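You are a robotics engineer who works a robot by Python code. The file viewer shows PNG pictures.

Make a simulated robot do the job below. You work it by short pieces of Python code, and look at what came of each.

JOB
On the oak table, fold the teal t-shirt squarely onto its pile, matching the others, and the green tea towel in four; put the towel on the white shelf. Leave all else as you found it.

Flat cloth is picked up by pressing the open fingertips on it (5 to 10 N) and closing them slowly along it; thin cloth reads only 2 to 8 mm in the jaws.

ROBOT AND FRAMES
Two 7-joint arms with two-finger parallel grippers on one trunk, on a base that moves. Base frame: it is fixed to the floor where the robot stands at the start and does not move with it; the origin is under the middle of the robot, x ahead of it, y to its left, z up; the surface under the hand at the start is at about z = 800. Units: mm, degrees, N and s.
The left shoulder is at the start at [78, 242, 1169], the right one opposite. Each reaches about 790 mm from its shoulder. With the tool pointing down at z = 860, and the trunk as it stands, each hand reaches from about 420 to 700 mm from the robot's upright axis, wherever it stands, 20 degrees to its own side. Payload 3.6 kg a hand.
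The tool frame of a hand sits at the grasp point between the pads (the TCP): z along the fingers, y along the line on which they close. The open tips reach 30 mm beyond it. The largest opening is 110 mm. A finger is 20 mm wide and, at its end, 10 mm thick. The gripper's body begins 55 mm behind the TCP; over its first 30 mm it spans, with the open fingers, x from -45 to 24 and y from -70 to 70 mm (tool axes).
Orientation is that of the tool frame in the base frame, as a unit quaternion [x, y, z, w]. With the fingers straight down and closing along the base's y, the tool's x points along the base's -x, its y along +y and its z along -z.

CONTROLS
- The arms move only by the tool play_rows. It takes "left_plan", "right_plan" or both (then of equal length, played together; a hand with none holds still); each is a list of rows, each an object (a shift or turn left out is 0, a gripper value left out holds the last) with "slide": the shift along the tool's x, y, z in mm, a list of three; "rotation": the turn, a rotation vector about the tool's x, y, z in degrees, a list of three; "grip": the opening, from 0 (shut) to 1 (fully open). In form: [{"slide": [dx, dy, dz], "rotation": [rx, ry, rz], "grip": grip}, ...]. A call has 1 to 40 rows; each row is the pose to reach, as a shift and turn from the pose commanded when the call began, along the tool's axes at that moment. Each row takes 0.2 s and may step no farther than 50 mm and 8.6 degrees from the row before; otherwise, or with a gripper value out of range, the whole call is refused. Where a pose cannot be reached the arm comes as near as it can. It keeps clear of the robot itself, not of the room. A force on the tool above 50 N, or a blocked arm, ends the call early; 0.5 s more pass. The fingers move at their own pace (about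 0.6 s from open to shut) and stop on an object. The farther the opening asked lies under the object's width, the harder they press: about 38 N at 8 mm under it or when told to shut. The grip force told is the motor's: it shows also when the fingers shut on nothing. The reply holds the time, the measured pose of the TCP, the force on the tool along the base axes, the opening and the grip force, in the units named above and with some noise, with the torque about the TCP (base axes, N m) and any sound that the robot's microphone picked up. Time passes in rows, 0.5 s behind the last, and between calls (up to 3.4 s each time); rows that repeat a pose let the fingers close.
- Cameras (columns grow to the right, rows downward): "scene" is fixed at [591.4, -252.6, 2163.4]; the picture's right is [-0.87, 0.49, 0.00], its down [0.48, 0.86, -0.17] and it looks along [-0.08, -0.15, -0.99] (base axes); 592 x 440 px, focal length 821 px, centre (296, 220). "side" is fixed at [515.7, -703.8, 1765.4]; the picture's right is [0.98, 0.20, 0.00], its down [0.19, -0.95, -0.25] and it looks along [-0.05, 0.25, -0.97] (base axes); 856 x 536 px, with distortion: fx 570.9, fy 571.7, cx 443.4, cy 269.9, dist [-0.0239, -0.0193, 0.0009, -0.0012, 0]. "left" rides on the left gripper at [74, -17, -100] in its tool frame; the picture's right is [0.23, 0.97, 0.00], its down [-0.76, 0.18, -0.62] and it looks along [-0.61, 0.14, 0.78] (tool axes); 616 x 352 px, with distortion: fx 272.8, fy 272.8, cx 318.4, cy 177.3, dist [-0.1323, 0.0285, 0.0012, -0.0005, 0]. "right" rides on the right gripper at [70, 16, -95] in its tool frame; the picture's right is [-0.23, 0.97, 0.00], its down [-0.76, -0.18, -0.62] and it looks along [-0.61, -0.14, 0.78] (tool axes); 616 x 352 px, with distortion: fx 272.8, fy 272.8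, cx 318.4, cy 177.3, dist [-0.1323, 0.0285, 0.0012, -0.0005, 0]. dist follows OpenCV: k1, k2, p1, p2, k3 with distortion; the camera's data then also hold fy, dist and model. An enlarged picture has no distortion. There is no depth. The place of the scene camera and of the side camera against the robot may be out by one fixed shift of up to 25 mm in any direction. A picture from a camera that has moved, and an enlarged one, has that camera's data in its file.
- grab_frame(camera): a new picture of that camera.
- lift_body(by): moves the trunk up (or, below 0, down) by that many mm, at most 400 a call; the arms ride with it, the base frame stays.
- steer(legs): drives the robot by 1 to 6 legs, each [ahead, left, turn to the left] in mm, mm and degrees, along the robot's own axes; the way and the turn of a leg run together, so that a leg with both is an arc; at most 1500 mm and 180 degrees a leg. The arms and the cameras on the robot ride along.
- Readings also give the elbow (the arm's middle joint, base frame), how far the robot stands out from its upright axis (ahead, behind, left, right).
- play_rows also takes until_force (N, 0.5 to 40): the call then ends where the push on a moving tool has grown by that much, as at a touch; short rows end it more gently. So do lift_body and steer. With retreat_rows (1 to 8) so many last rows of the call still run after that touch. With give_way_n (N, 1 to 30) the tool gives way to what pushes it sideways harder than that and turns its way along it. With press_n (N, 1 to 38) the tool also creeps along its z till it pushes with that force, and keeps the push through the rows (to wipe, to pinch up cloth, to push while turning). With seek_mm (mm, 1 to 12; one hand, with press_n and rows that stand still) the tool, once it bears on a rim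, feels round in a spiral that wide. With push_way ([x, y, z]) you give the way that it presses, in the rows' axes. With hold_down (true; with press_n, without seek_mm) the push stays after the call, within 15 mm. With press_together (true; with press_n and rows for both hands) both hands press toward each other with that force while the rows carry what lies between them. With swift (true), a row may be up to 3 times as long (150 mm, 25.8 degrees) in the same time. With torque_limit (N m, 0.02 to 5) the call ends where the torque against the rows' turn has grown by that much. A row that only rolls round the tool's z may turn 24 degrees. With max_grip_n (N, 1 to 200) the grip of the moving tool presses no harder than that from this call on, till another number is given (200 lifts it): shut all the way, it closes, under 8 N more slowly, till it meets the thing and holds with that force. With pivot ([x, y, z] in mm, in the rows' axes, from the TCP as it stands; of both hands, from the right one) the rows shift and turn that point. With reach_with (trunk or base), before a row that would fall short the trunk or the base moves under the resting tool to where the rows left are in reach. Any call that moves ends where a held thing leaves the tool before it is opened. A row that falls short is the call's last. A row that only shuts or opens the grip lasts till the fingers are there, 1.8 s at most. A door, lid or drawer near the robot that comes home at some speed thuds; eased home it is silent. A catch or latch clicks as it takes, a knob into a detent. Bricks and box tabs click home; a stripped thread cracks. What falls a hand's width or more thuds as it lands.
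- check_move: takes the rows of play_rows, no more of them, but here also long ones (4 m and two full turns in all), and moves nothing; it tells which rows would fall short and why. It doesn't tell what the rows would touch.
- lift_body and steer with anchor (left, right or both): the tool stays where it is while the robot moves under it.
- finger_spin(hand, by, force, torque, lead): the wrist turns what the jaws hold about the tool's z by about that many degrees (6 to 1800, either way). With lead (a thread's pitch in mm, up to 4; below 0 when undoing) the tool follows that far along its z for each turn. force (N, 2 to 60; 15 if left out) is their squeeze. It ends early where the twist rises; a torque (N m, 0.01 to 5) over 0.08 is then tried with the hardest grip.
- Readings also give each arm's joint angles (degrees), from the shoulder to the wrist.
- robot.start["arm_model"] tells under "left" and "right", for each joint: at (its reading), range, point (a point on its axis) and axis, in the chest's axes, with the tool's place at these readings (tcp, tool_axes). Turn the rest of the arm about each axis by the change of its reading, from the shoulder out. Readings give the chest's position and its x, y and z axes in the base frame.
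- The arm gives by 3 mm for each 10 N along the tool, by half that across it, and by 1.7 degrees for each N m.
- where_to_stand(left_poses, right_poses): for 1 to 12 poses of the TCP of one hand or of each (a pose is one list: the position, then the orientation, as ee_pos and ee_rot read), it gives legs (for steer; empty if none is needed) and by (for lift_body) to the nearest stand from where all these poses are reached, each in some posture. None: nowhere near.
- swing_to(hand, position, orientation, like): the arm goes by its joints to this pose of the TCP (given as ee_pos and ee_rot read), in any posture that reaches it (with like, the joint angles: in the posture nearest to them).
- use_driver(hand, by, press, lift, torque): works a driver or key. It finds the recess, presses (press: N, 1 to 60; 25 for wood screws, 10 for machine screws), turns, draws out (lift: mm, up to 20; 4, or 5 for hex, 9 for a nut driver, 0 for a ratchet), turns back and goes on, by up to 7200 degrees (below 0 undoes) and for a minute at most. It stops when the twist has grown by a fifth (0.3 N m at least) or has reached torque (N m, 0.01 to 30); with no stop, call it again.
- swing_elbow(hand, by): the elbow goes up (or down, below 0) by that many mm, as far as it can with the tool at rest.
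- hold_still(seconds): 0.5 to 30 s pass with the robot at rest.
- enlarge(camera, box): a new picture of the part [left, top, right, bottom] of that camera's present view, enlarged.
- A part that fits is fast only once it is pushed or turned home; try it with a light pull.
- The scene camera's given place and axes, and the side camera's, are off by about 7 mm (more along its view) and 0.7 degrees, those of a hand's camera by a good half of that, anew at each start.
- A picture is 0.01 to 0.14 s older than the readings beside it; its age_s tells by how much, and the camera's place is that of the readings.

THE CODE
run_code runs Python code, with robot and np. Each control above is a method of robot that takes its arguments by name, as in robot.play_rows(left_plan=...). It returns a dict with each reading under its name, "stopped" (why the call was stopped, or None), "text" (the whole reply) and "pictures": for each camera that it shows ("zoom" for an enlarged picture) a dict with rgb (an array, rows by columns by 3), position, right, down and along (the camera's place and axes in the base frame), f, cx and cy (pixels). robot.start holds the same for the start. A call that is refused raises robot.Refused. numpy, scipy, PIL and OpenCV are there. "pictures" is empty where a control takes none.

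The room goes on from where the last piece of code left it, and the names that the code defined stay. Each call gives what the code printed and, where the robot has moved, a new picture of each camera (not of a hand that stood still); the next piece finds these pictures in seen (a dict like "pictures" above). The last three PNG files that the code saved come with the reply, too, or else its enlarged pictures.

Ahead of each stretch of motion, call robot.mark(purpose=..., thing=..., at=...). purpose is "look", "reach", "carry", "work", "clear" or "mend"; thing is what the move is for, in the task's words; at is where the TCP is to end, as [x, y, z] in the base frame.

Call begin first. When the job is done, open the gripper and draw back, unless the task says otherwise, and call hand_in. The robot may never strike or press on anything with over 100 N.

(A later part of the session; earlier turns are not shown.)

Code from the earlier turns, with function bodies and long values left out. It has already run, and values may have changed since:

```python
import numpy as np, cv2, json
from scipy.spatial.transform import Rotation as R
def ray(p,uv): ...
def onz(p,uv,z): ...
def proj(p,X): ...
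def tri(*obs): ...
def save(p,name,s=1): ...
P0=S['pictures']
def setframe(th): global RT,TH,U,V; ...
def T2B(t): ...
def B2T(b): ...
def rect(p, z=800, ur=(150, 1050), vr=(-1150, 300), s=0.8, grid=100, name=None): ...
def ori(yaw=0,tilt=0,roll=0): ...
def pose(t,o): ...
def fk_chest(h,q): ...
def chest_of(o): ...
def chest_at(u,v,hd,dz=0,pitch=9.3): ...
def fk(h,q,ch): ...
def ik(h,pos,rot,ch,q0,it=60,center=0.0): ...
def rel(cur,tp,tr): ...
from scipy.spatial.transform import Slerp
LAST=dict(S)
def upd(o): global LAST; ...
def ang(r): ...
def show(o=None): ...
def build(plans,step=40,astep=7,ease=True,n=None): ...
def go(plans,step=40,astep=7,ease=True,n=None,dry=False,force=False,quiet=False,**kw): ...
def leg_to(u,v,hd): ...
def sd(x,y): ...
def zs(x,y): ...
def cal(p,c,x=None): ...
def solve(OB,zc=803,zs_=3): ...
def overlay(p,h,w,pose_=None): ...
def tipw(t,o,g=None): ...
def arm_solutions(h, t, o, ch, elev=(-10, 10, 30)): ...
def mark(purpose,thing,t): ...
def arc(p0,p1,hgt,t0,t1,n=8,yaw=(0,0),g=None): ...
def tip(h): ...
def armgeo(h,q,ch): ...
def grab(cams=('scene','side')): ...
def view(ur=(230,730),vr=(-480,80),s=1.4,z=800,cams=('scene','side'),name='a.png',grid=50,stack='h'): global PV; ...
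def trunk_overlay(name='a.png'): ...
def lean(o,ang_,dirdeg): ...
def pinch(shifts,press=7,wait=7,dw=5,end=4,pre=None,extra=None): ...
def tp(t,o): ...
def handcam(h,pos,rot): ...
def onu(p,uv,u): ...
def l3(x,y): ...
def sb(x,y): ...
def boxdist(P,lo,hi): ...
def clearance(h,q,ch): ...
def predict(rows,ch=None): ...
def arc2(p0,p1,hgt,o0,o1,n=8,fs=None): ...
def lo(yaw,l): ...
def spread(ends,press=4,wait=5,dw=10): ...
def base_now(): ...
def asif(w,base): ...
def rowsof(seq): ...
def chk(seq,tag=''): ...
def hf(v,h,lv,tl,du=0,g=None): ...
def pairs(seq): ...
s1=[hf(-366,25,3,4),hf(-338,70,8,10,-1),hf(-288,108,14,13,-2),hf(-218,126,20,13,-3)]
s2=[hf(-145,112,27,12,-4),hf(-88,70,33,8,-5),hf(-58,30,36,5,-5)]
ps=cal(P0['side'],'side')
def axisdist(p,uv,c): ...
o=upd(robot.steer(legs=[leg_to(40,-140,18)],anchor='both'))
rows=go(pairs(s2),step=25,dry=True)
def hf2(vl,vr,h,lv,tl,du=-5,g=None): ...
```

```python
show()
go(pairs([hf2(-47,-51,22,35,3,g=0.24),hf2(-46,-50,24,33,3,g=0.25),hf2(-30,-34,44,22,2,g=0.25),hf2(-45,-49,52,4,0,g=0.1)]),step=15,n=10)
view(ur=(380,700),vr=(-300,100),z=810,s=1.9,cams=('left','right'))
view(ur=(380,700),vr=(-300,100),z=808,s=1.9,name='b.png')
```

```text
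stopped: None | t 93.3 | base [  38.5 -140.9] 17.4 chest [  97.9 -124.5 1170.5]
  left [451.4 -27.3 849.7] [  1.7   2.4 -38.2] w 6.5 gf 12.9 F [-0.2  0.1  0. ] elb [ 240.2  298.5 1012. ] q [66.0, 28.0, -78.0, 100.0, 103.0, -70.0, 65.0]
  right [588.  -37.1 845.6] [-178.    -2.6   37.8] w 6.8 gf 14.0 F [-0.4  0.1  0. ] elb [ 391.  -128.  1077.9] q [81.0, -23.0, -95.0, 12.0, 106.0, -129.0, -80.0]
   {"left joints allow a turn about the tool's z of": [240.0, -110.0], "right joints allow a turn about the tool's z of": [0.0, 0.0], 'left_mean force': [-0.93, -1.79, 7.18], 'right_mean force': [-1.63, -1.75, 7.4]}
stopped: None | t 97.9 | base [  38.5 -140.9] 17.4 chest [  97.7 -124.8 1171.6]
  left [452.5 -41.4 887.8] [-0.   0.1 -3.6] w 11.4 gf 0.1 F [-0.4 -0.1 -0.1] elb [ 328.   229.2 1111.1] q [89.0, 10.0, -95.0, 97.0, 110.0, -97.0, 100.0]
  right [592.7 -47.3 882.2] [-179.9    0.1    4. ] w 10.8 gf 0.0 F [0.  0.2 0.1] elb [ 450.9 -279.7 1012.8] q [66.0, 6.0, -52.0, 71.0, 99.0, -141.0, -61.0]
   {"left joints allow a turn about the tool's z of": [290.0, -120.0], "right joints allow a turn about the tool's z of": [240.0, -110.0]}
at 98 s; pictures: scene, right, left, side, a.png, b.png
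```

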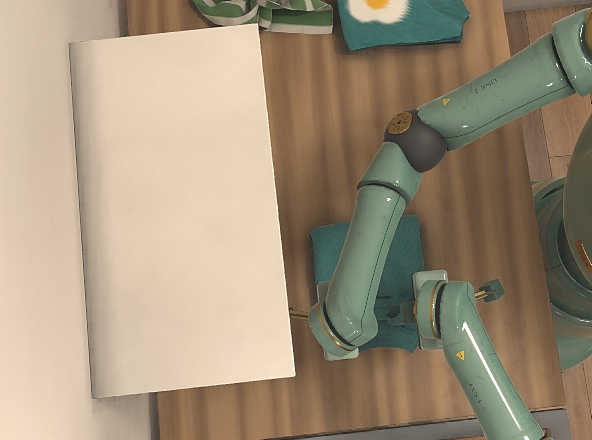

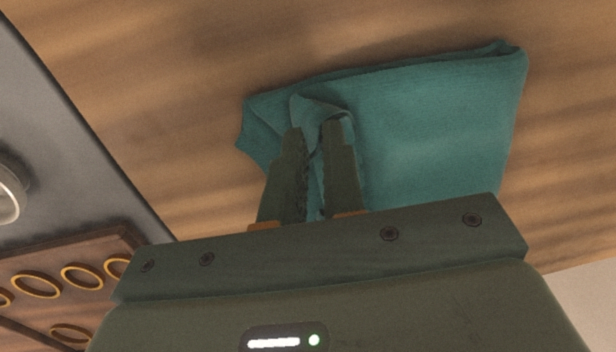

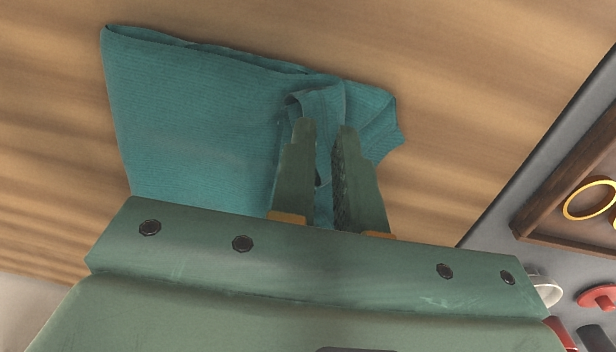

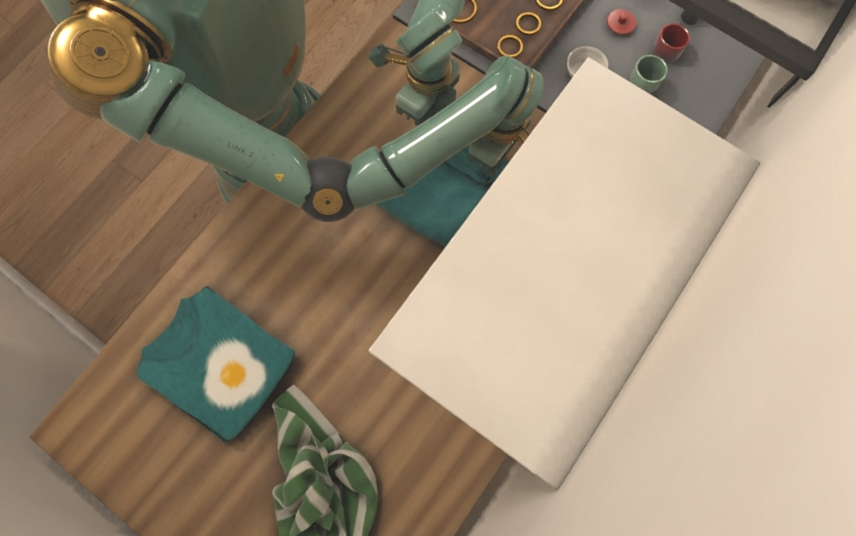

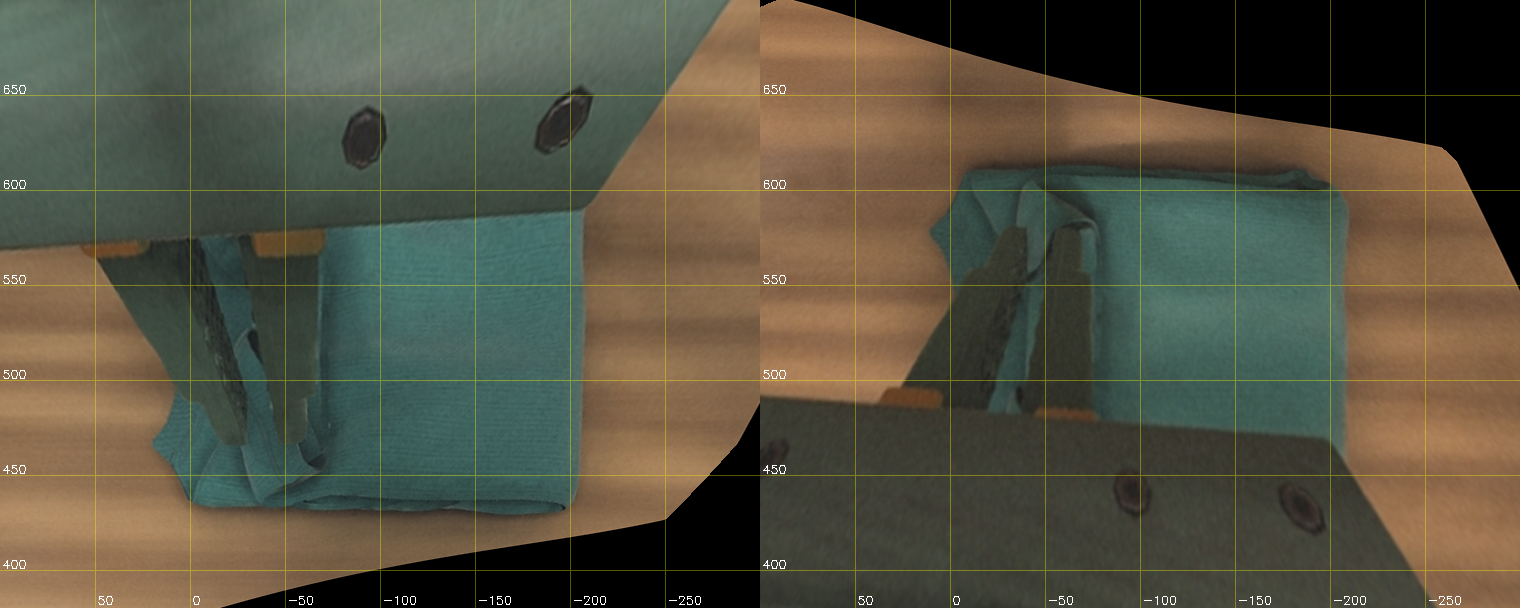

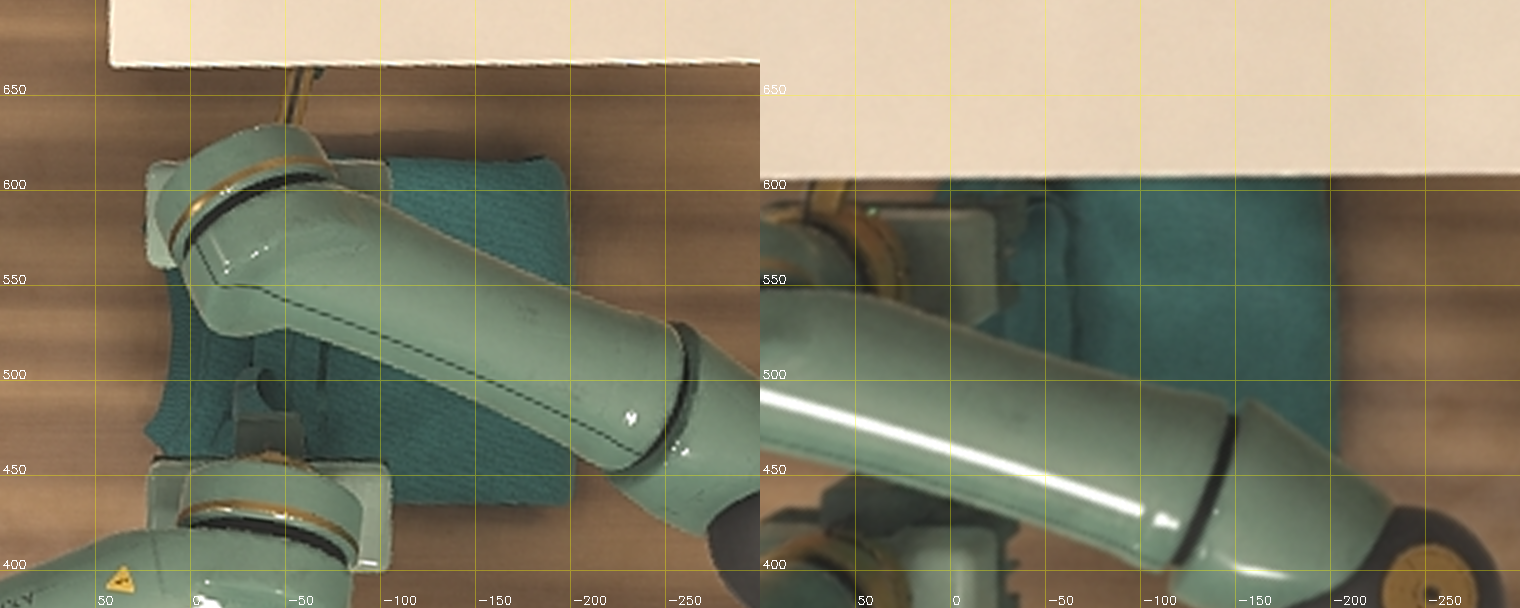

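```python
mark('work','teal t-shirt',[457,-42,848])
go({'left':[tipw([456,-78,848],lean(ori(0),2,-90),0.03),tipw([457,-88,826],lean(ori(0),4,-90),0.03)],
    'right':[tipw([591,-84,843],lean(ori(180),2,-90),0.03),tipw([591,-94,821],lean(ori(180),4,-90),0.03)]},step=20,quiet=True)
spread({'left':(96,90),'right':(96,90)})
view(ur=(380,700),vr=(-300,100),z=810,s=1.9,cams=('left','right'))
```

```text
stopped: None | t 103.3 | base [  38.5 -140.9] 17.4 chest [  97.5 -124.9 1171.1]
  left [457.  -43.2 845.9] [-0.  -0.1  3.4] w 96.3 gf 0.4 F [-0.4 -0.8  3.3] elb [ 334.5  200.4 1095. ] q [87.0, 5.0, -100.0, 90.0, 107.0, -99.0, 101.0]
  right [590.8 -49.4 849. ] [180.    0.1  -3.6] w 96.5 gf 0.1 F [-0.1 -0.1  0.2] elb [ 435.5 -299.7  982. ] q [59.0, 9.0, -47.0, 75.0, 88.0, -129.0, -73.0]
   {"left joints allow a turn about the tool's z of": [280.0, -100.0], "right joints allow a turn about the tool's z of": [240.0, -100.0]}
at 104 s; pictures: scene, right, left, side, a.png
```

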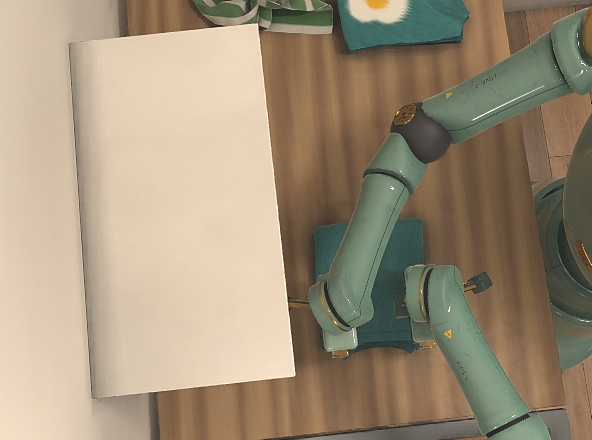

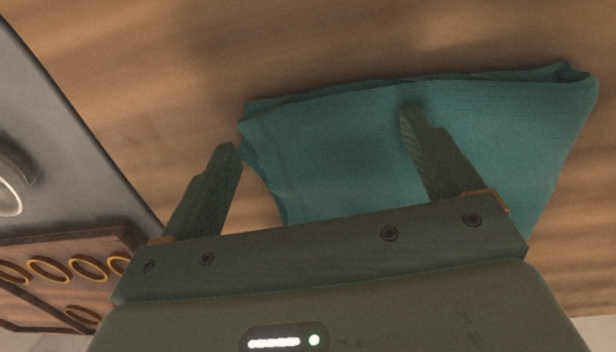

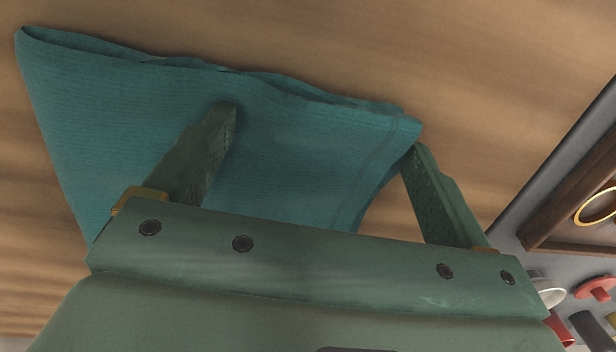

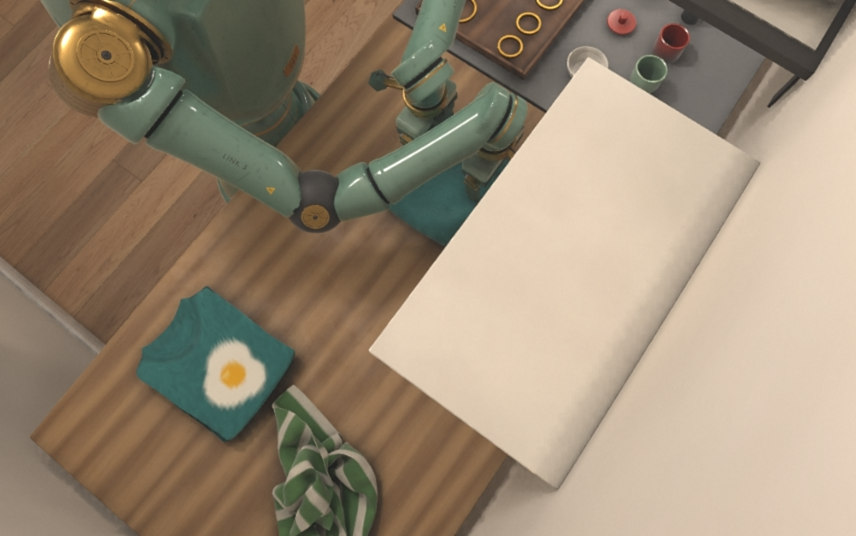

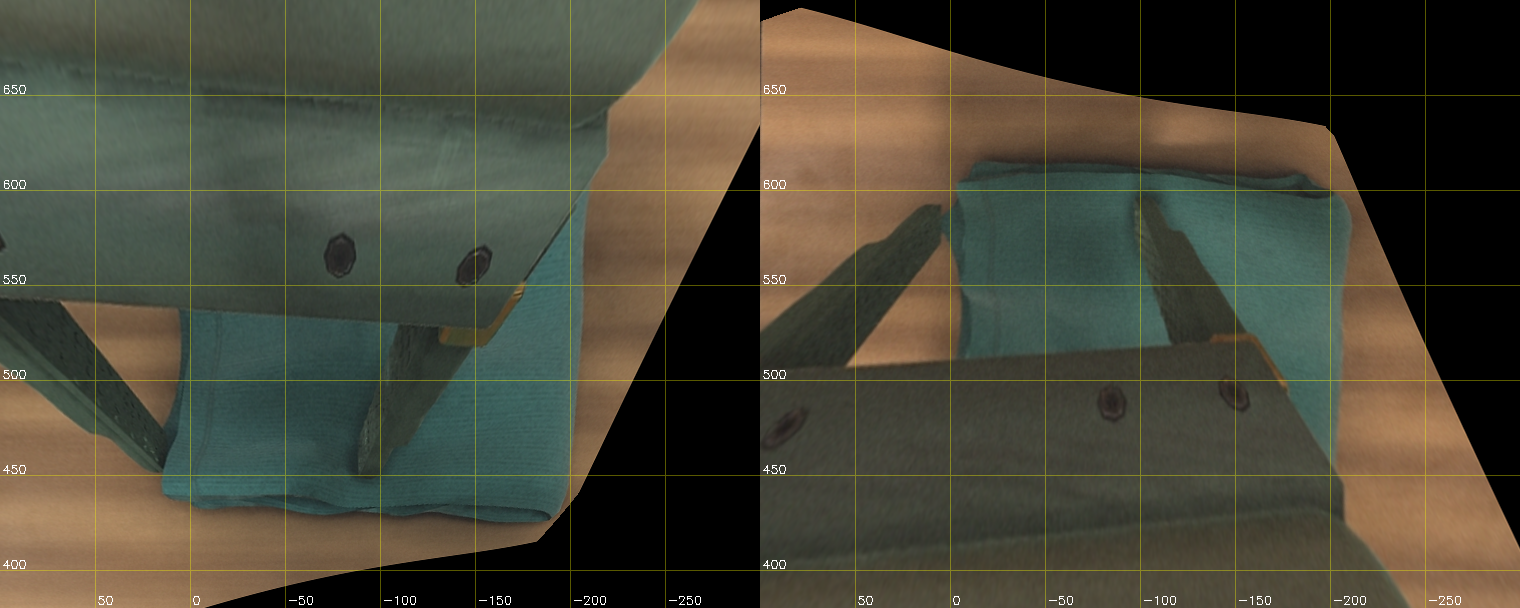

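```python
g=52/110
mark('reach','teal t-shirt',[455,-10,842])
go({'left':[tipw([457,-42,829],lean(ori(0),2,-90),0.85),tipw([455,-32,828],ori(0),g),tipw([454,-30,820],ori(0),g)],
    'right':[tipw([591,-49,827],lean(ori(180),2,-90),0.85),tipw([592,-43,824],ori(180),g),tipw([593,-42,816],ori(180),g)]},step=15,quiet=True)
o=pinch({'left':[0,21,0],'right':[0,21,0]},press=8,wait=7,dw=6)
za=robot.enlarge(camera='left',box=[180,20,460,210]);zb=robot.enlarge(camera='right',box=[180,40,460,210])
```

```text
stopped: None | t 109.0 | base [  38.5 -140.9] 17.4 chest [  96.7 -125.3 1171.1]
  left [453.4 -10.2 841.7] [0.1 0.4 0.4] w 10.3 gf 35.6 F [ 1.4 -2.6  7.7] elb [ 318.1  239.  1089.1] q [85.0, 12.0, -99.0, 95.0, 104.0, -96.0, 97.0]
  right [592.3 -21.4 834.1] [179.8  -0.1  -0.1] w 9.0 gf 36.1 F [-1.8 -1.2  8. ] elb [ 434.2 -262.   994. ] q [62.0, 2.0, -50.0, 64.0, 83.0, -125.0, -76.0]
   {'left_mean force': [-0.08, -2.38, 7.98], 'right_mean force': [-1.98, -0.66, 8.26], "left joints allow a turn about the tool's z of": [270.0, -80.0], "right joints allow a turn about the tool's z of": [260.0, -90.0]}
at 109 s; pictures: scene, right, left, side, 255_zoom.png, 256_zoom.png
```

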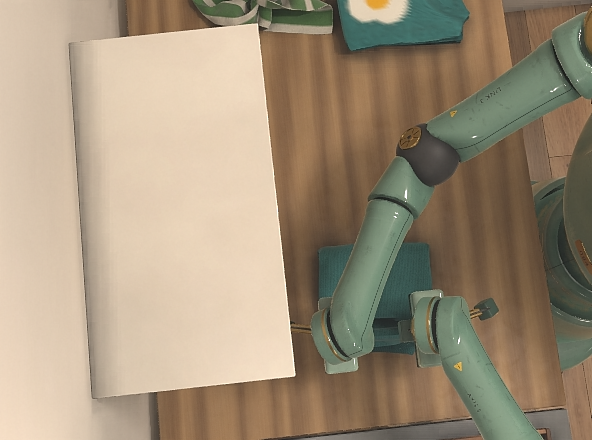

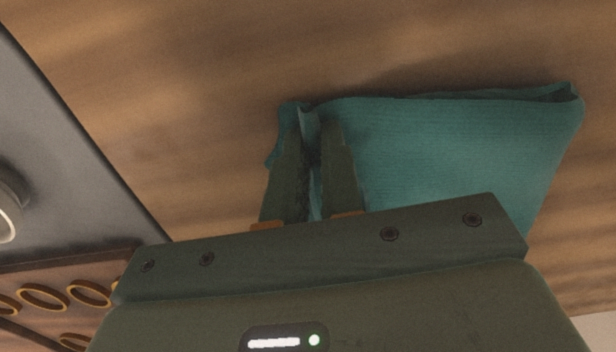

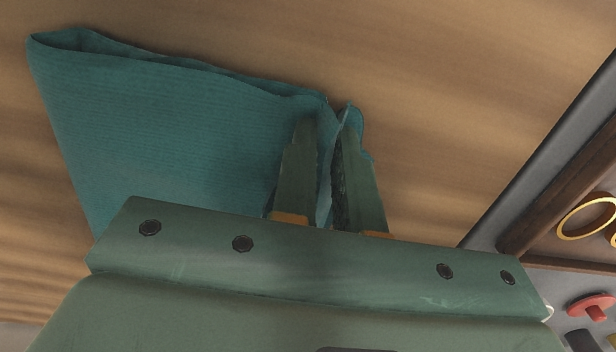

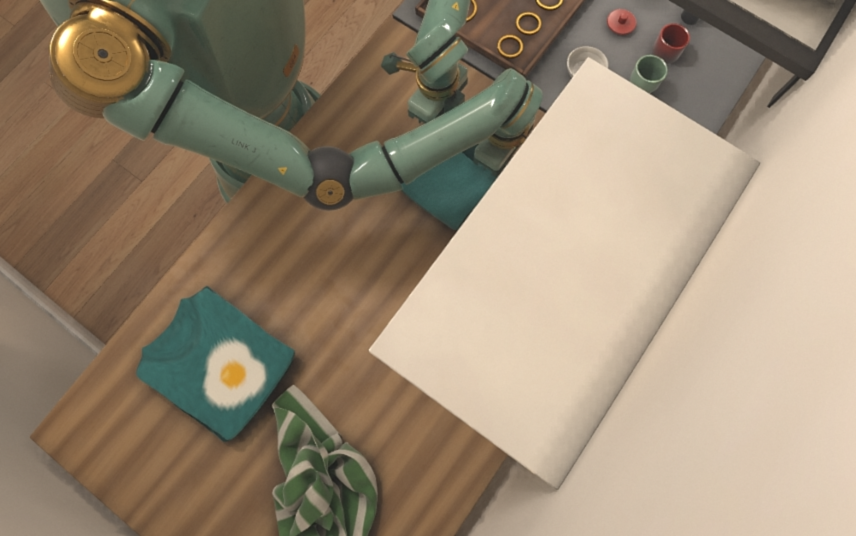

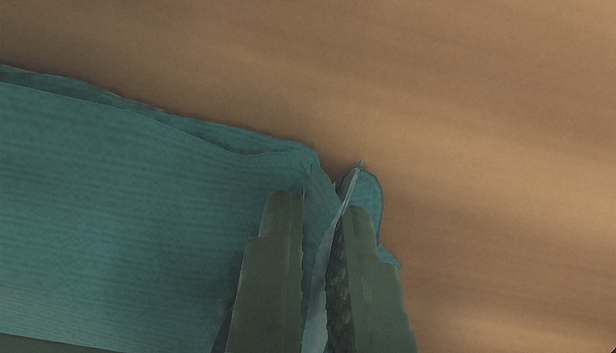

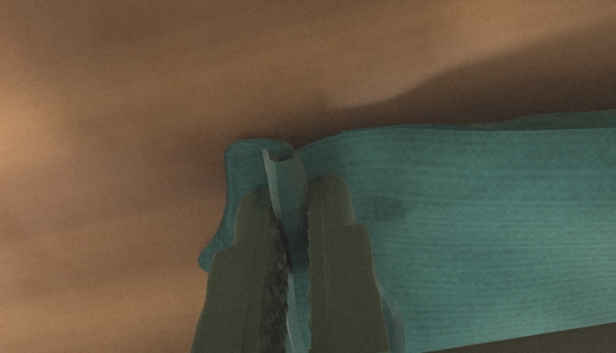

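```python
tl_,tr_=tip('left'),tip('right');C0=(tl_+tr_)/2;OFF={'left':tl_-C0,'right':tr_-C0};print(C0,OFF)
def pp(c,phi,lam,g=None,sp=1.0):
    Rz=R.from_euler('z',phi,degrees=True);out=[]
    for h,y in(('left',0),('right',180)):
        off=OFF[h]*[sp,max(0,1+phi/45),0.6];out.append(tipw(np.array(c,float)+Rz.apply(off),lean(ori(y+phi),lam,-90+phi),g))
    return tuple(out)
mark('carry','teal t-shirt',[430,-55,930])
go(pairs([pp(C0+[-2,-4,25],0,0),pp(C0+[-20,-40,90],-5,0)]),step=22)
za=robot.enlarge(camera='left',box=[100,0,500,230]);zb=robot.enlarge(camera='right',box=[150,0,550,230])
```

```text
[523.  -15.6 807.9] {'left': array([-69.4,   5.7,   3.8]), 'right': array([69.4, -5.7, -3.8])}
stopped: None | t 111.4 | base [  38.5 -140.9] 17.4 chest [  97.6 -124.8 1171.1]
  left [435.3 -42.4 926.6] [-5.  -0.6 -0. ] w 10.0 gf 34.3 F [ 0.   0.  -0.3] elb [ 333.8  226.3 1148.8] q [96.0, 9.0, -96.0, 101.0, 118.0, -102.0, 102.0]
  right [571.6 -66.5 922.2] [175.    0.1  -0.1] w 8.8 gf 35.4 F [ 0.2  0.4 -0.4] elb [ 468.8 -324.7 1029.9] q [70.0, 16.0, -56.0, 86.0, 113.0, -141.0, -47.0]
   {"left joints allow a turn about the tool's z of": [300.0, -120.0], "right joints allow a turn about the tool's z of": [260.0, -130.0]}
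at 112 s; pictures: scene, right, left, side, 260_zoom.png, 261_zoom.png
```

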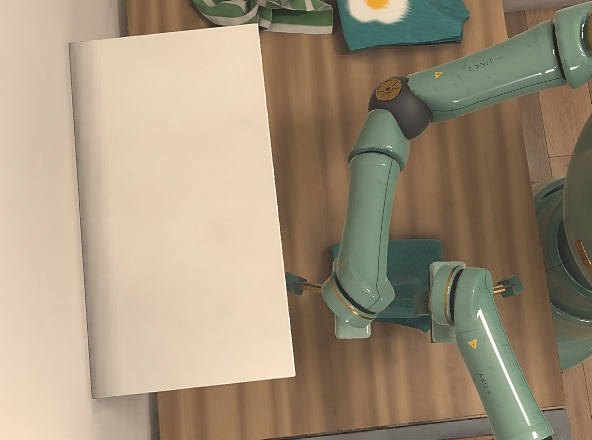

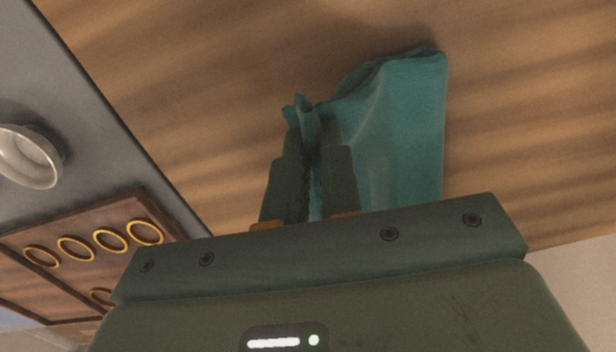

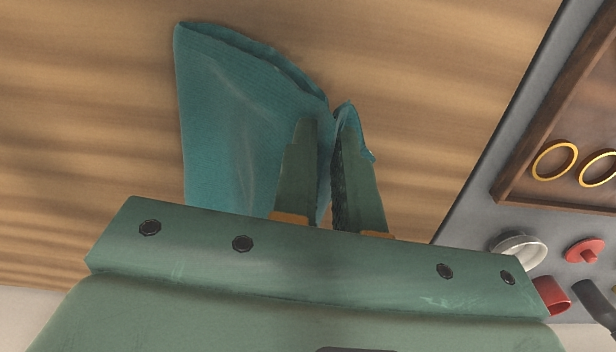

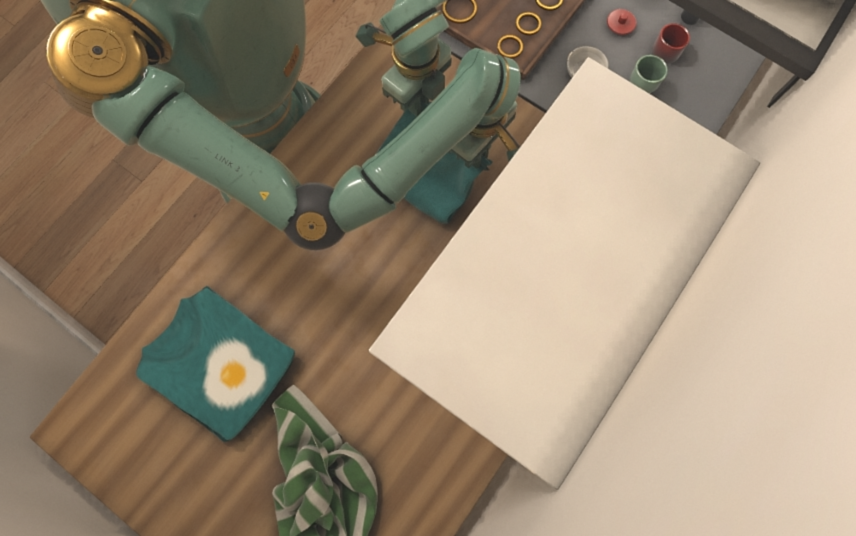

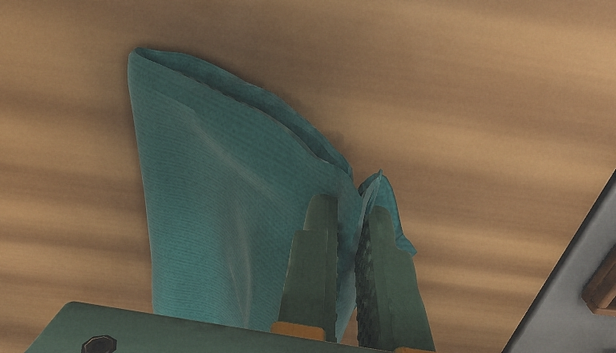

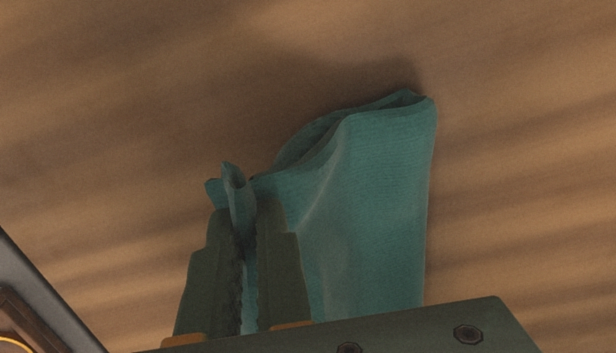

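```python
def simulate(steps,q0=None,base=None,verbose=True):
    """steps: ('move',[pairs...]) or ('ride',base). min-norm prediction of both arms"""
    base=base or base_now();dz=LAST['chest position'][2]-1171.8
    q={h:np.array((q0 or {}).get(h,LAST[h+'_joint angles']),float) for h in('left','right')}
    for st in steps:
        m={h:{} for h in q};err={h:0 for h in q}
        def note(h,ch):
            c,el=clearance(h,q[h],ch)
            for n,v in c.items(): m[h][n]=min(m[h].get(n,999),round(float(v)))
            return el
        if st[0]=='ride':
            b0=np.array(base);base=st[1]
            for f in np.linspace(0,1,8):
                ch=chest_at(*(b0+(np.array(base)-b0)*f),dz=dz);el={h:note(h,ch) for h in q}
        else:
            ch=chest_at(*base,dz=dz);el={}
            for i,h in enumerate(('left','right')):
                for w in st[1]:
                    if w[i] is None: el[h]=note(h,ch);continue
                    p,Rm,_,_=fk(h,q[h],ch);r0=R.from_matrix(Rm);sl=Slerp([0,1],R.from_quat([r0.as_quat(),w[i][1].as_quat()]))
                    n=int(max(np.linalg.norm(T2B(w[i][0])-p)/40,np.degrees((r0.inv()*w[i][1]).magnitude())/10))+1
                    for f in np.arange(1,n+1)/n:
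                        q[h],e,a,_=ik(h,p+(T2B(w[i][0])-p)*f,sl(f),ch,q[h],it=20);err[h]=max(err[h],round(e+a,1));el[h]=note(h,ch)
        if verbose:
            for h in q: print(' ',st[0],h,m[h],'err',err[h],'tcp',B2T(fk(h,q[h],ch)[0]).round(),'elb',el[h].round(),np.round(q[h]).astype(int).tolist())
    return q
lift=[pp([475,-85,965],-18,8),pp([455,-100,1020],-32,18)]
PV_=-586
lay=[pp([400,PV_,1020],-85,22),pp([505,PV_,1005],-91,20),pp([524,PV_,975],-91,20),pp([497,PV_,950],-91,24),pp([455,PV_,915],-91,30),pp([415,PV_,875],-91,35),pp([390,PV_,848],-91,38)]
endv=[pp([380,PV_,880],-91,10),pp([400,PV_,840],-91,0),pp([340,PV_,840],-91,0)]
for D in[(-85,-290,-30),(-50,-270,-32),(-60,-250,-38)]:
    print(D);simulate([('move',lift),('ride',D),('move',lay[:3]),('move',lay[3:]),('move',endv)])
    chk(lift+[tuple(asif(w,D) for w in s) for s in lay+endv],'  ')
```

```text
(-85, -290, -30)
  move left {'shelf': 174, 'table': 208, 'wall': 417} err 0 tcp [ 392.  -70. 1051.] elb [ 332.  166. 1269.] [119, -1, -93, 108, 138, -118, 98]
  move right {'shelf': 38, 'table': 185, 'wall': 257} err 0 tcp [ 508. -146. 1046.] elb [ 470. -451. 1091.] [78, 40, -52, 124, 125, -130, -10]
  ride left {'shelf': 207, 'table': 279, 'wall': 281} err 0 tcp [ 207. -502. 1051.] elb [ 340. -298. 1269.] [119, -1, -93, 108, 138, -118, 98]
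  ride right {'shelf': 89, 'table': 236, 'wall': -8} err 0 tcp [ 229. -639. 1046.] elb [ -21. -818. 1091.] [78, 40, -52, 124, 125, -130, -10]
  move left {'shelf': 125, 'table': 231, 'wall': 267} err 0 tcp [ 515. -516. 1005.] elb [ 393. -235. 1142.] [93, 13, -76, 69, 100, -119, 31]
  move right {'shelf': 215, 'table': 226, 'wall': 4} err 0.5 tcp [ 512. -655. 1001.] elb [ 161. -627. 1144.] [91, -10, -46, 27, 75, -97, -61]
  move left {'shelf': 160, 'table': 73, 'wall': 272} err 0.1 tcp [ 373. -516.  874.] elb [ 370. -253. 1071.] [82, 9, -97, 95, 82, -125, 71]
  move right {'shelf': 238, 'table': 68, 'wall': 79} err 0.1 tcp [ 370. -655.  869.] elb [ -17. -731.  953.] [49, 24, -48, 99, 57, -85, -44]
  move left {'shelf': 222, 'table': 99, 'wall': 271} err 0 tcp [ 341. -517.  872.] elb [ 376. -229. 1060.] [78, 13, -81, 87, 106, -113, 48]
  move right {'shelf': 304, 'table': 95, 'wall': 80} err 0.1 tcp [ 339. -655.  868.] elb [  61. -716. 1005.] [64, 14, -53, 78, 98, -131, -24]
   every row is in reach
(-50, -270, -32)
  move left {'shelf': 174, 'table': 208, 'wall': 417} err 0 tcp [ 392.  -70. 1051.] elb [ 332.  166. 1269.] [119, -1, -93, 108, 138, -118, 98]
  move right {'shelf': 38, 'table': 185, 'wall': 257} err 0 tcp [ 508. -146. 1046.] elb [ 470. -451. 1091.] [78, 40, -52, 124, 125, -130, -10]
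  ride left {'shelf': 207, 'table': 279, 'wall': 292} err 0 tcp [ 234. -492. 1051.] elb [ 374. -293. 1269.] [119, -1, -93, 108, 138, -118, 98]
  ride right {'shelf': 89, 'table': 236, 'wall': 10} err 0 tcp [ 252. -630. 1046.] elb [  -5. -800. 1091.] [78, 40, -52, 124, 125, -130, -10]
  move left {'shelf': 125, 'table': 231, 'wall': 267} err 0 tcp [ 515. -516. 1005.] elb [ 432. -229. 1147.] [94, 14, -79, 75, 104, -121, 40]
  move right {'shelf': 215, 'table': 226, 'wall': 22} err 0.1 tcp [ 512. -655. 1001.] elb [ 167. -646. 1110.] [85, -3, -45, 45, 78, -107, -53]
  move left {'shelf': 160, 'table': 73, 'wall': 272} err 0 tcp [ 373. -516.  874.] elb [ 398. -270. 1085.] [85, 4, -101, 95, 88, -127, 80]
  move right {'shelf': 238, 'table': 68, 'wall': 93} err 0.4 tcp [ 370. -655.  869.] elb [ -19. -717.  946.] [45, 27, -45, 103, 58, -86, -47]
  move left {'shelf': 188, 'table': 99, 'wall': 271} err 0 tcp [ 341. -517.  872.] elb [ 409. -235. 1062.] [79, 11, -84, 89, 107, -112, 55]
  move right {'shelf': 304, 'table': 95, 'wall': 90} err 0.1 tcp [ 339. -655.  868.] elb [  62. -716. 1001.] [63, 19, -54, 84, 101, -133, -23]
   every row is in reach
(-60, -250, -38)
  move left {'shelf': 174, 'table': 208, 'wall': 417} err 0 tcp [ 392.  -70. 1051.] elb [ 332.  166. 1269.] [119, -1, -93, 108, 138, -118, 98]
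  move right {'shelf': 38, 'table': 185, 'wall': 257} err 0 tcp [ 508. -146. 1046.] elb [ 470. -451. 1091.] [78, 40, -52, 124, 125, -130, -10]
  ride left {'shelf': 207, 'table': 279, 'wall': 286} err 0 tcp [ 199. -501. 1051.] elb [ 359. -317. 1269.] [119, -1, -93, 108, 138, -118, 98]
  ride right {'shelf': 89, 'table': 236, 'wall': 28} err 0 tcp [ 202. -639. 1046.] elb [ -70. -782. 1091.] [78, 40, -52, 124, 125, -130, -10]
  move left {'shelf': 125, 'table': 231, 'wall': 267} err 0 tcp [ 515. -516. 1005.] elb [ 439. -228. 1151.] [95, 21, -80, 77, 105, -121, 41]
  move right {'shelf': 223, 'table': 223, 'wall': 40} err 17.1 tcp [ 498. -658. 1000.] elb [ 149. -589. 1153.] [92, -16, -43, 21, 70, -94, -69]
  move left {'shelf': 160, 'table': 73, 'wall': 272} err 0 tcp [ 373. -516.  874.] elb [ 403. -274. 1090.] [86, 10, -101, 96, 89, -127, 81]
  move right {'shelf': 238, 'table': 68, 'wall': 109} err 0.1 tcp [ 370. -655.  869.] elb [ -26. -670.  944.] [48, 16, -43, 92, 58, -85, -57]
  move left {'shelf': 181, 'table': 99, 'wall': 271} err 0 tcp [ 341. -517.  872.] elb [ 417. -237. 1068.] [80, 17, -83, 91, 107, -111, 56]
  move right {'shelf': 304, 'table': 95, 'wall': 108} err 0.3 tcp [ 339. -655.  868.] elb [  55. -659. 1001.] [63, 6, -47, 70, 91, -134, -35]
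   right hand would fall short: row 5 (row 5: the arm is stretched; short by 24.0 mm and 0.0 degrees; another posture of the arm reaches the last pose; with reach_with the robot looks for a place from which the rows are in reach)
at 113 s; pictures: scene, side
```

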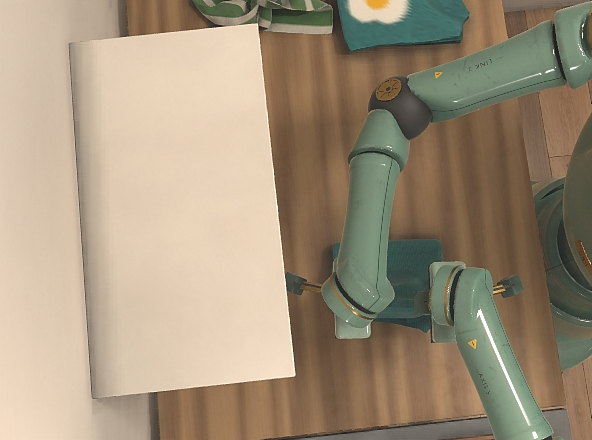

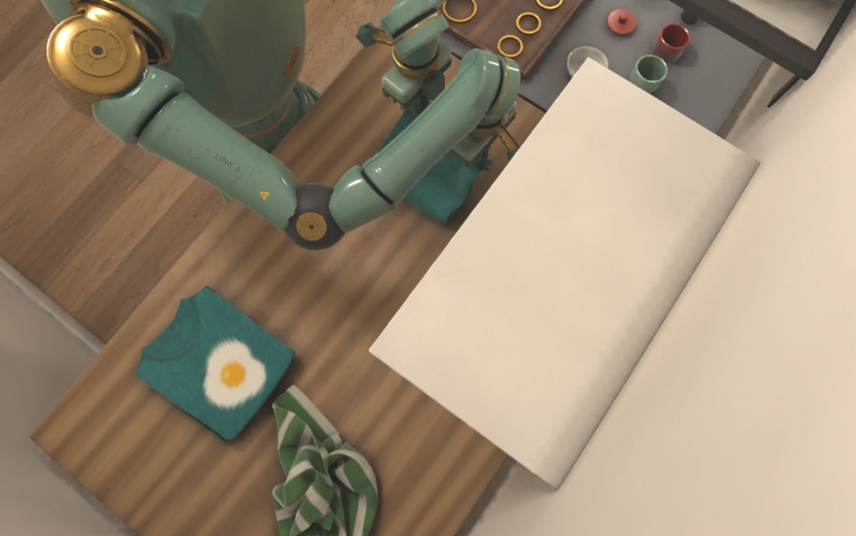

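```python
lift=[pp([485,-62,965],-16,8),pp([490,-50,1015],-34,18)]
lay=[pp([400,PV_+30,1018],-84,20),pp([505,PV_,1005],-91,20),pp([524,PV_,975],-91,20),pp([497,PV_,950],-91,24),pp([455,PV_,915],-91,30),pp([415,PV_,875],-91,35),pp([390,PV_,848],-91,38)]
for D in[(-20,-235,-28),(-30,-245,-30),(-10,-230,-32)]:
    print(D);simulate([('move',lift),('ride',D),('move',lay[:3]),('move',lay[3:]),('move',endv)])
    chk(lift+[tuple(asif(w,D) for w in s) for s in lay+endv],'  ')
```

```text
(-20, -235, -28)
  move left {'shelf': 170, 'table': 208, 'wall': 412} err 0 tcp [ 428.  -18. 1046.] elb [ 326.  214. 1249.] [115, 7, -94, 108, 133, -120, 89]
  move right {'shelf': 27, 'table': 191, 'wall': 257} err 0.1 tcp [ 542.  -98. 1041.] elb [ 482. -399. 1084.] [78, 30, -54, 112, 119, -132, -11]
  ride left {'shelf': 166, 'table': 274, 'wall': 357} err 0 tcp [ 341. -426. 1046.] elb [ 434. -191. 1249.] [115, 7, -94, 108, 133, -120, 89]
  ride right {'shelf': 59, 'table': 229, 'wall': 78} err 0 tcp [ 364. -563. 1041.] elb [ 108. -732. 1084.] [78, 30, -54, 112, 119, -132, -11]
  move left {'shelf': 125, 'table': 231, 'wall': 272} err 0.1 tcp [ 515. -516. 1005.] elb [ 424. -229. 1153.] [96, 0, -80, 64, 102, -119, 38]
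  move right {'shelf': 215, 'table': 226, 'wall': 77} err 0 tcp [ 513. -655. 1001.] elb [ 177. -661. 1076.] [78, 11, -42, 64, 85, -117, -45]
  move left {'shelf': 160, 'table': 73, 'wall': 272} err 0.1 tcp [ 373. -516.  874.] elb [ 385. -263. 1088.] [85, -9, -103, 83, 88, -123, 75]
  move right {'shelf': 238, 'table': 68, 'wall': 106} err 0.2 tcp [ 370. -655.  869.] elb [ -23. -702.  947.] [36, 37, -35, 111, 62, -85, -50]
  move left {'shelf': 196, 'table': 99, 'wall': 271} err 0 tcp [ 341. -517.  872.] elb [ 400. -233. 1065.] [79, -3, -85, 78, 106, -112, 53]
  move right {'shelf': 304, 'table': 95, 'wall': 93} err 0 tcp [ 339. -655.  868.] elb [  62. -717. 1001.] [58, 32, -51, 94, 104, -132, -23]
   every row is in reach
(-30, -245, -30)
  move left {'shelf': 170, 'table': 208, 'wall': 412} err 0 tcp [ 428.  -18. 1046.] elb [ 326.  214. 1249.] [115, 7, -94, 108, 133, -120, 89]
  move right {'shelf': 27, 'table': 191, 'wall': 257} err 0.1 tcp [ 542.  -98. 1041.] elb [ 482. -399. 1084.] [78, 30, -54, 112, 119, -132, -11]
  ride left {'shelf': 167, 'table': 274, 'wall': 336} err 0 tcp [ 324. -448. 1046.] elb [ 425. -217. 1249.] [115, 7, -94, 108, 133, -120, 89]
  ride right {'shelf': 59, 'table': 229, 'wall': 63} err 0 tcp [ 342. -586. 1041.] elb [  80. -747. 1084.] [78, 30, -54, 112, 119, -132, -11]
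  move left {'shelf': 125, 'table': 231, 'wall': 272} err 0 tcp [ 515. -516. 1005.] elb [ 431. -228. 1151.] [95, 6, -80, 68, 104, -120, 39]
  move right {'shelf': 215, 'table': 226, 'wall': 72} err 0 tcp [ 513. -655. 1001.] elb [ 173. -653. 1087.] [80, 6, -43, 57, 82, -113, -48]
  move left {'shelf': 160, 'table': 73, 'wall': 272} err 0.1 tcp [ 373. -516.  874.] elb [ 392. -267. 1089.] [86, -4, -103, 88, 89, -124, 78]
  move right {'shelf': 238, 'table': 68, 'wall': 105} err 0.1 tcp [ 370. -655.  869.] elb [ -22. -704.  945.] [40, 32, -39, 108, 61, -86, -49]
  move left {'shelf': 190, 'table': 99, 'wall': 271} err 0 tcp [ 341. -517.  872.] elb [ 407. -235. 1064.] [79, 3, -85, 82, 106, -112, 54]
  move right {'shelf': 304, 'table': 95, 'wall': 96} err 0 tcp [ 339. -655.  868.] elb [  61. -714. 1000.] [60, 27, -52, 90, 103, -133, -24]
   every row is in reach
(-10, -230, -32)
  move left {'shelf': 170, 'table': 208, 'wall': 412} err 0 tcp [ 428.  -18. 1046.] elb [ 326.  214. 1249.] [115, 7, -94, 108, 133, -120, 89]
  move right {'shelf': 27, 'table': 191, 'wall': 257} err 0.1 tcp [ 542.  -98. 1041.] elb [ 482. -399. 1084.] [78, 30, -54, 112, 119, -132, -11]
  ride left {'shelf': 164, 'table': 274, 'wall': 339} err 0 tcp [ 337. -446. 1046.] elb [ 446. -217. 1249.] [115, 7, -94, 108, 133, -120, 89]
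  ride right {'shelf': 59, 'table': 229, 'wall': 75} err 0 tcp [ 350. -584. 1041.] elb [  83. -735. 1084.] [78, 30, -54, 112, 119, -132, -11]
  move left {'shelf': 125, 'table': 231, 'wall': 272} err 0 tcp [ 515. -516. 1005.] elb [ 452. -227. 1156.] [96, 6, -82, 71, 106, -121, 44]
  move right {'shelf': 215, 'table': 226, 'wall': 82} err 0 tcp [ 513. -655. 1001.] elb [ 175. -648. 1082.] [79, 6, -43, 60, 83, -115, -48]
  move left {'shelf': 156, 'table': 73, 'wall': 272} err 0 tcp [ 373. -516.  874.] elb [ 404. -277. 1097.] [87, -6, -104, 87, 92, -125, 81]
  move right {'shelf': 238, 'table': 68, 'wall': 109} err 0.1 tcp [ 370. -655.  869.] elb [ -24. -688.  942.] [39, 33, -37, 108, 62, -86, -53]
  move left {'shelf': 172, 'table': 99, 'wall': 271} err 0 tcp [ 341. -517.  872.] elb [ 424. -239. 1067.] [80, 2, -86, 83, 106, -111, 57]
  move right {'shelf': 304, 'table': 95, 'wall': 106} err 0 tcp [ 339. -655.  868.] elb [  60. -704.  999.] [60, 28, -51, 91, 103, -133, -25]
   every row is in reach
at 113 s; pictures: scene, side
```

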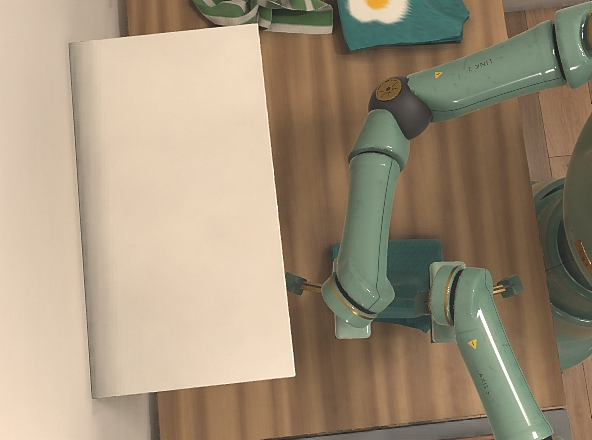

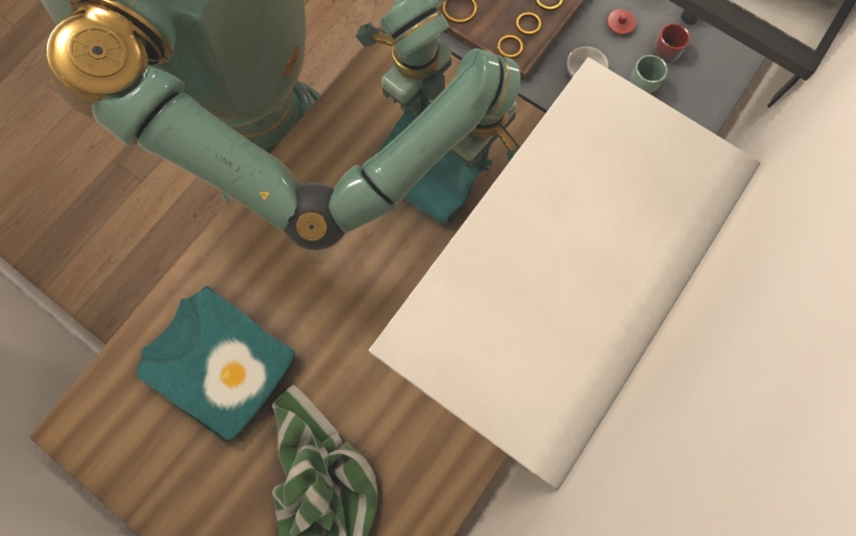

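```python
lift=[pp([478,-82,955],-15,7),pp([482,-62,1015],-34,18)]
mark('carry','teal t-shirt',[515,-516,1005])
go(pairs(lift),step=25,quiet=True)
o=upd(robot.steer(legs=[leg_to(-15,-235,-29)]));show(o)
```

```text
stopped: None | t 117.8 | base [  -7.3 -237.1] -29.0 chest [  40.  -265.2 1170.8]
  left [ 330.4 -433.2 1045.5] [-80.4   0.   18.1] w 9.2 gf 31.9 F [-0.4  0.1 -0.5] elb [ 438.  -206.7 1256. ] q [116.0, 6.0, -94.0, 109.0, 134.0, -119.0, 91.0]
  right [ 351.9 -570.9 1041.6] [ 99.6   0.  -18.2] w 8.2 gf 33.6 F [ 0.1 -0.2  0. ] elb [  97.4 -744.8 1088. ] q [79.0, 33.0, -54.0, 116.0, 120.0, -130.0, -10.0]
at 118 s; pictures: scene, right, left, side
```

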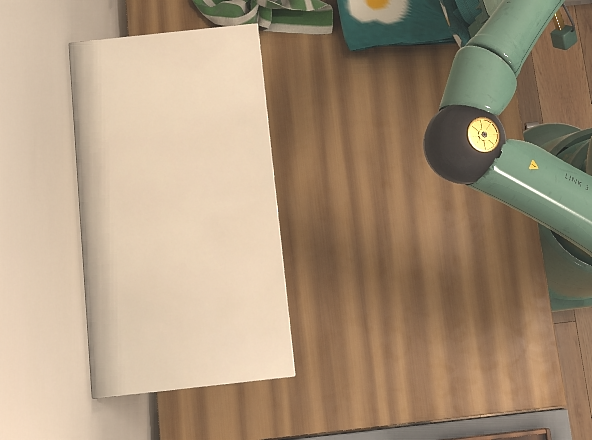

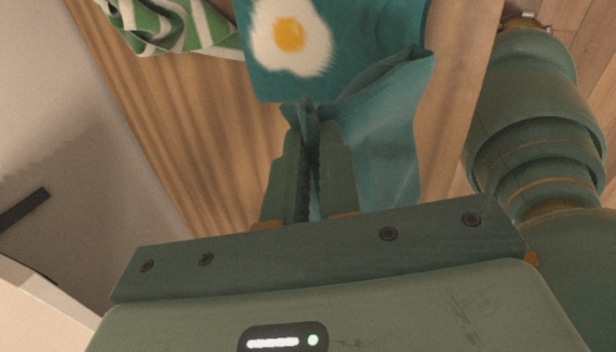

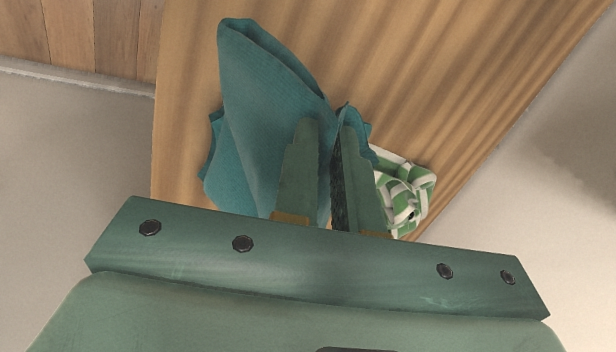

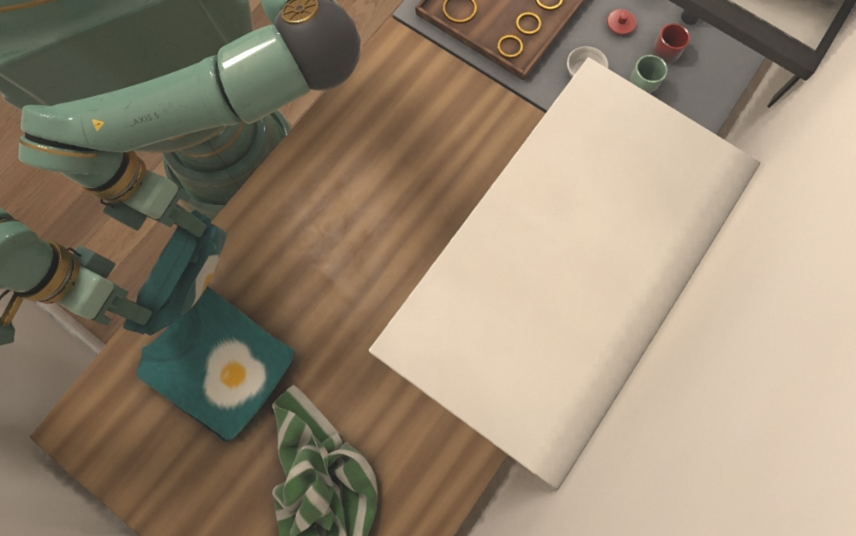

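```python
G=grab(('side','left','right','scene'))
zs1=robot.enlarge(camera='side',box=[100,190,280,360])['pictures']['zoom']
zl=robot.enlarge(camera='left',box=[150,0,450,230])['pictures']['zoom'];zr=robot.enlarge(camera='right',box=[220,0,520,230])['pictures']['zoom']
for h,uv in(('left',(235,18)),('right',(428,52))):
    p=cal(G[h],h);d=B2T(ray(p,uv)[0]);o_=B2T(p['position'])
    print(h,'tip',tip(h),[ (o_+d*(z-o_[2])/d[2]).round() for z in(920,900,880,860)])
```

```text
left tip [ 339.5 -431.6 1017. ] [array([ 293., -404.,  920.]), array([ 295., -407.,  900.]), array([ 297., -410.,  880.]), array([ 299., -413.,  860.])]
right tip [ 361.2 -569.3 1013.1] [array([ 303., -592.,  920.]), array([ 302., -586.,  900.]), array([ 301., -580.,  880.]), array([ 300., -575.,  860.])]
at 120 s; pictures: 279_zoom.png, 280_zoom.png, 281_zoom.png
```

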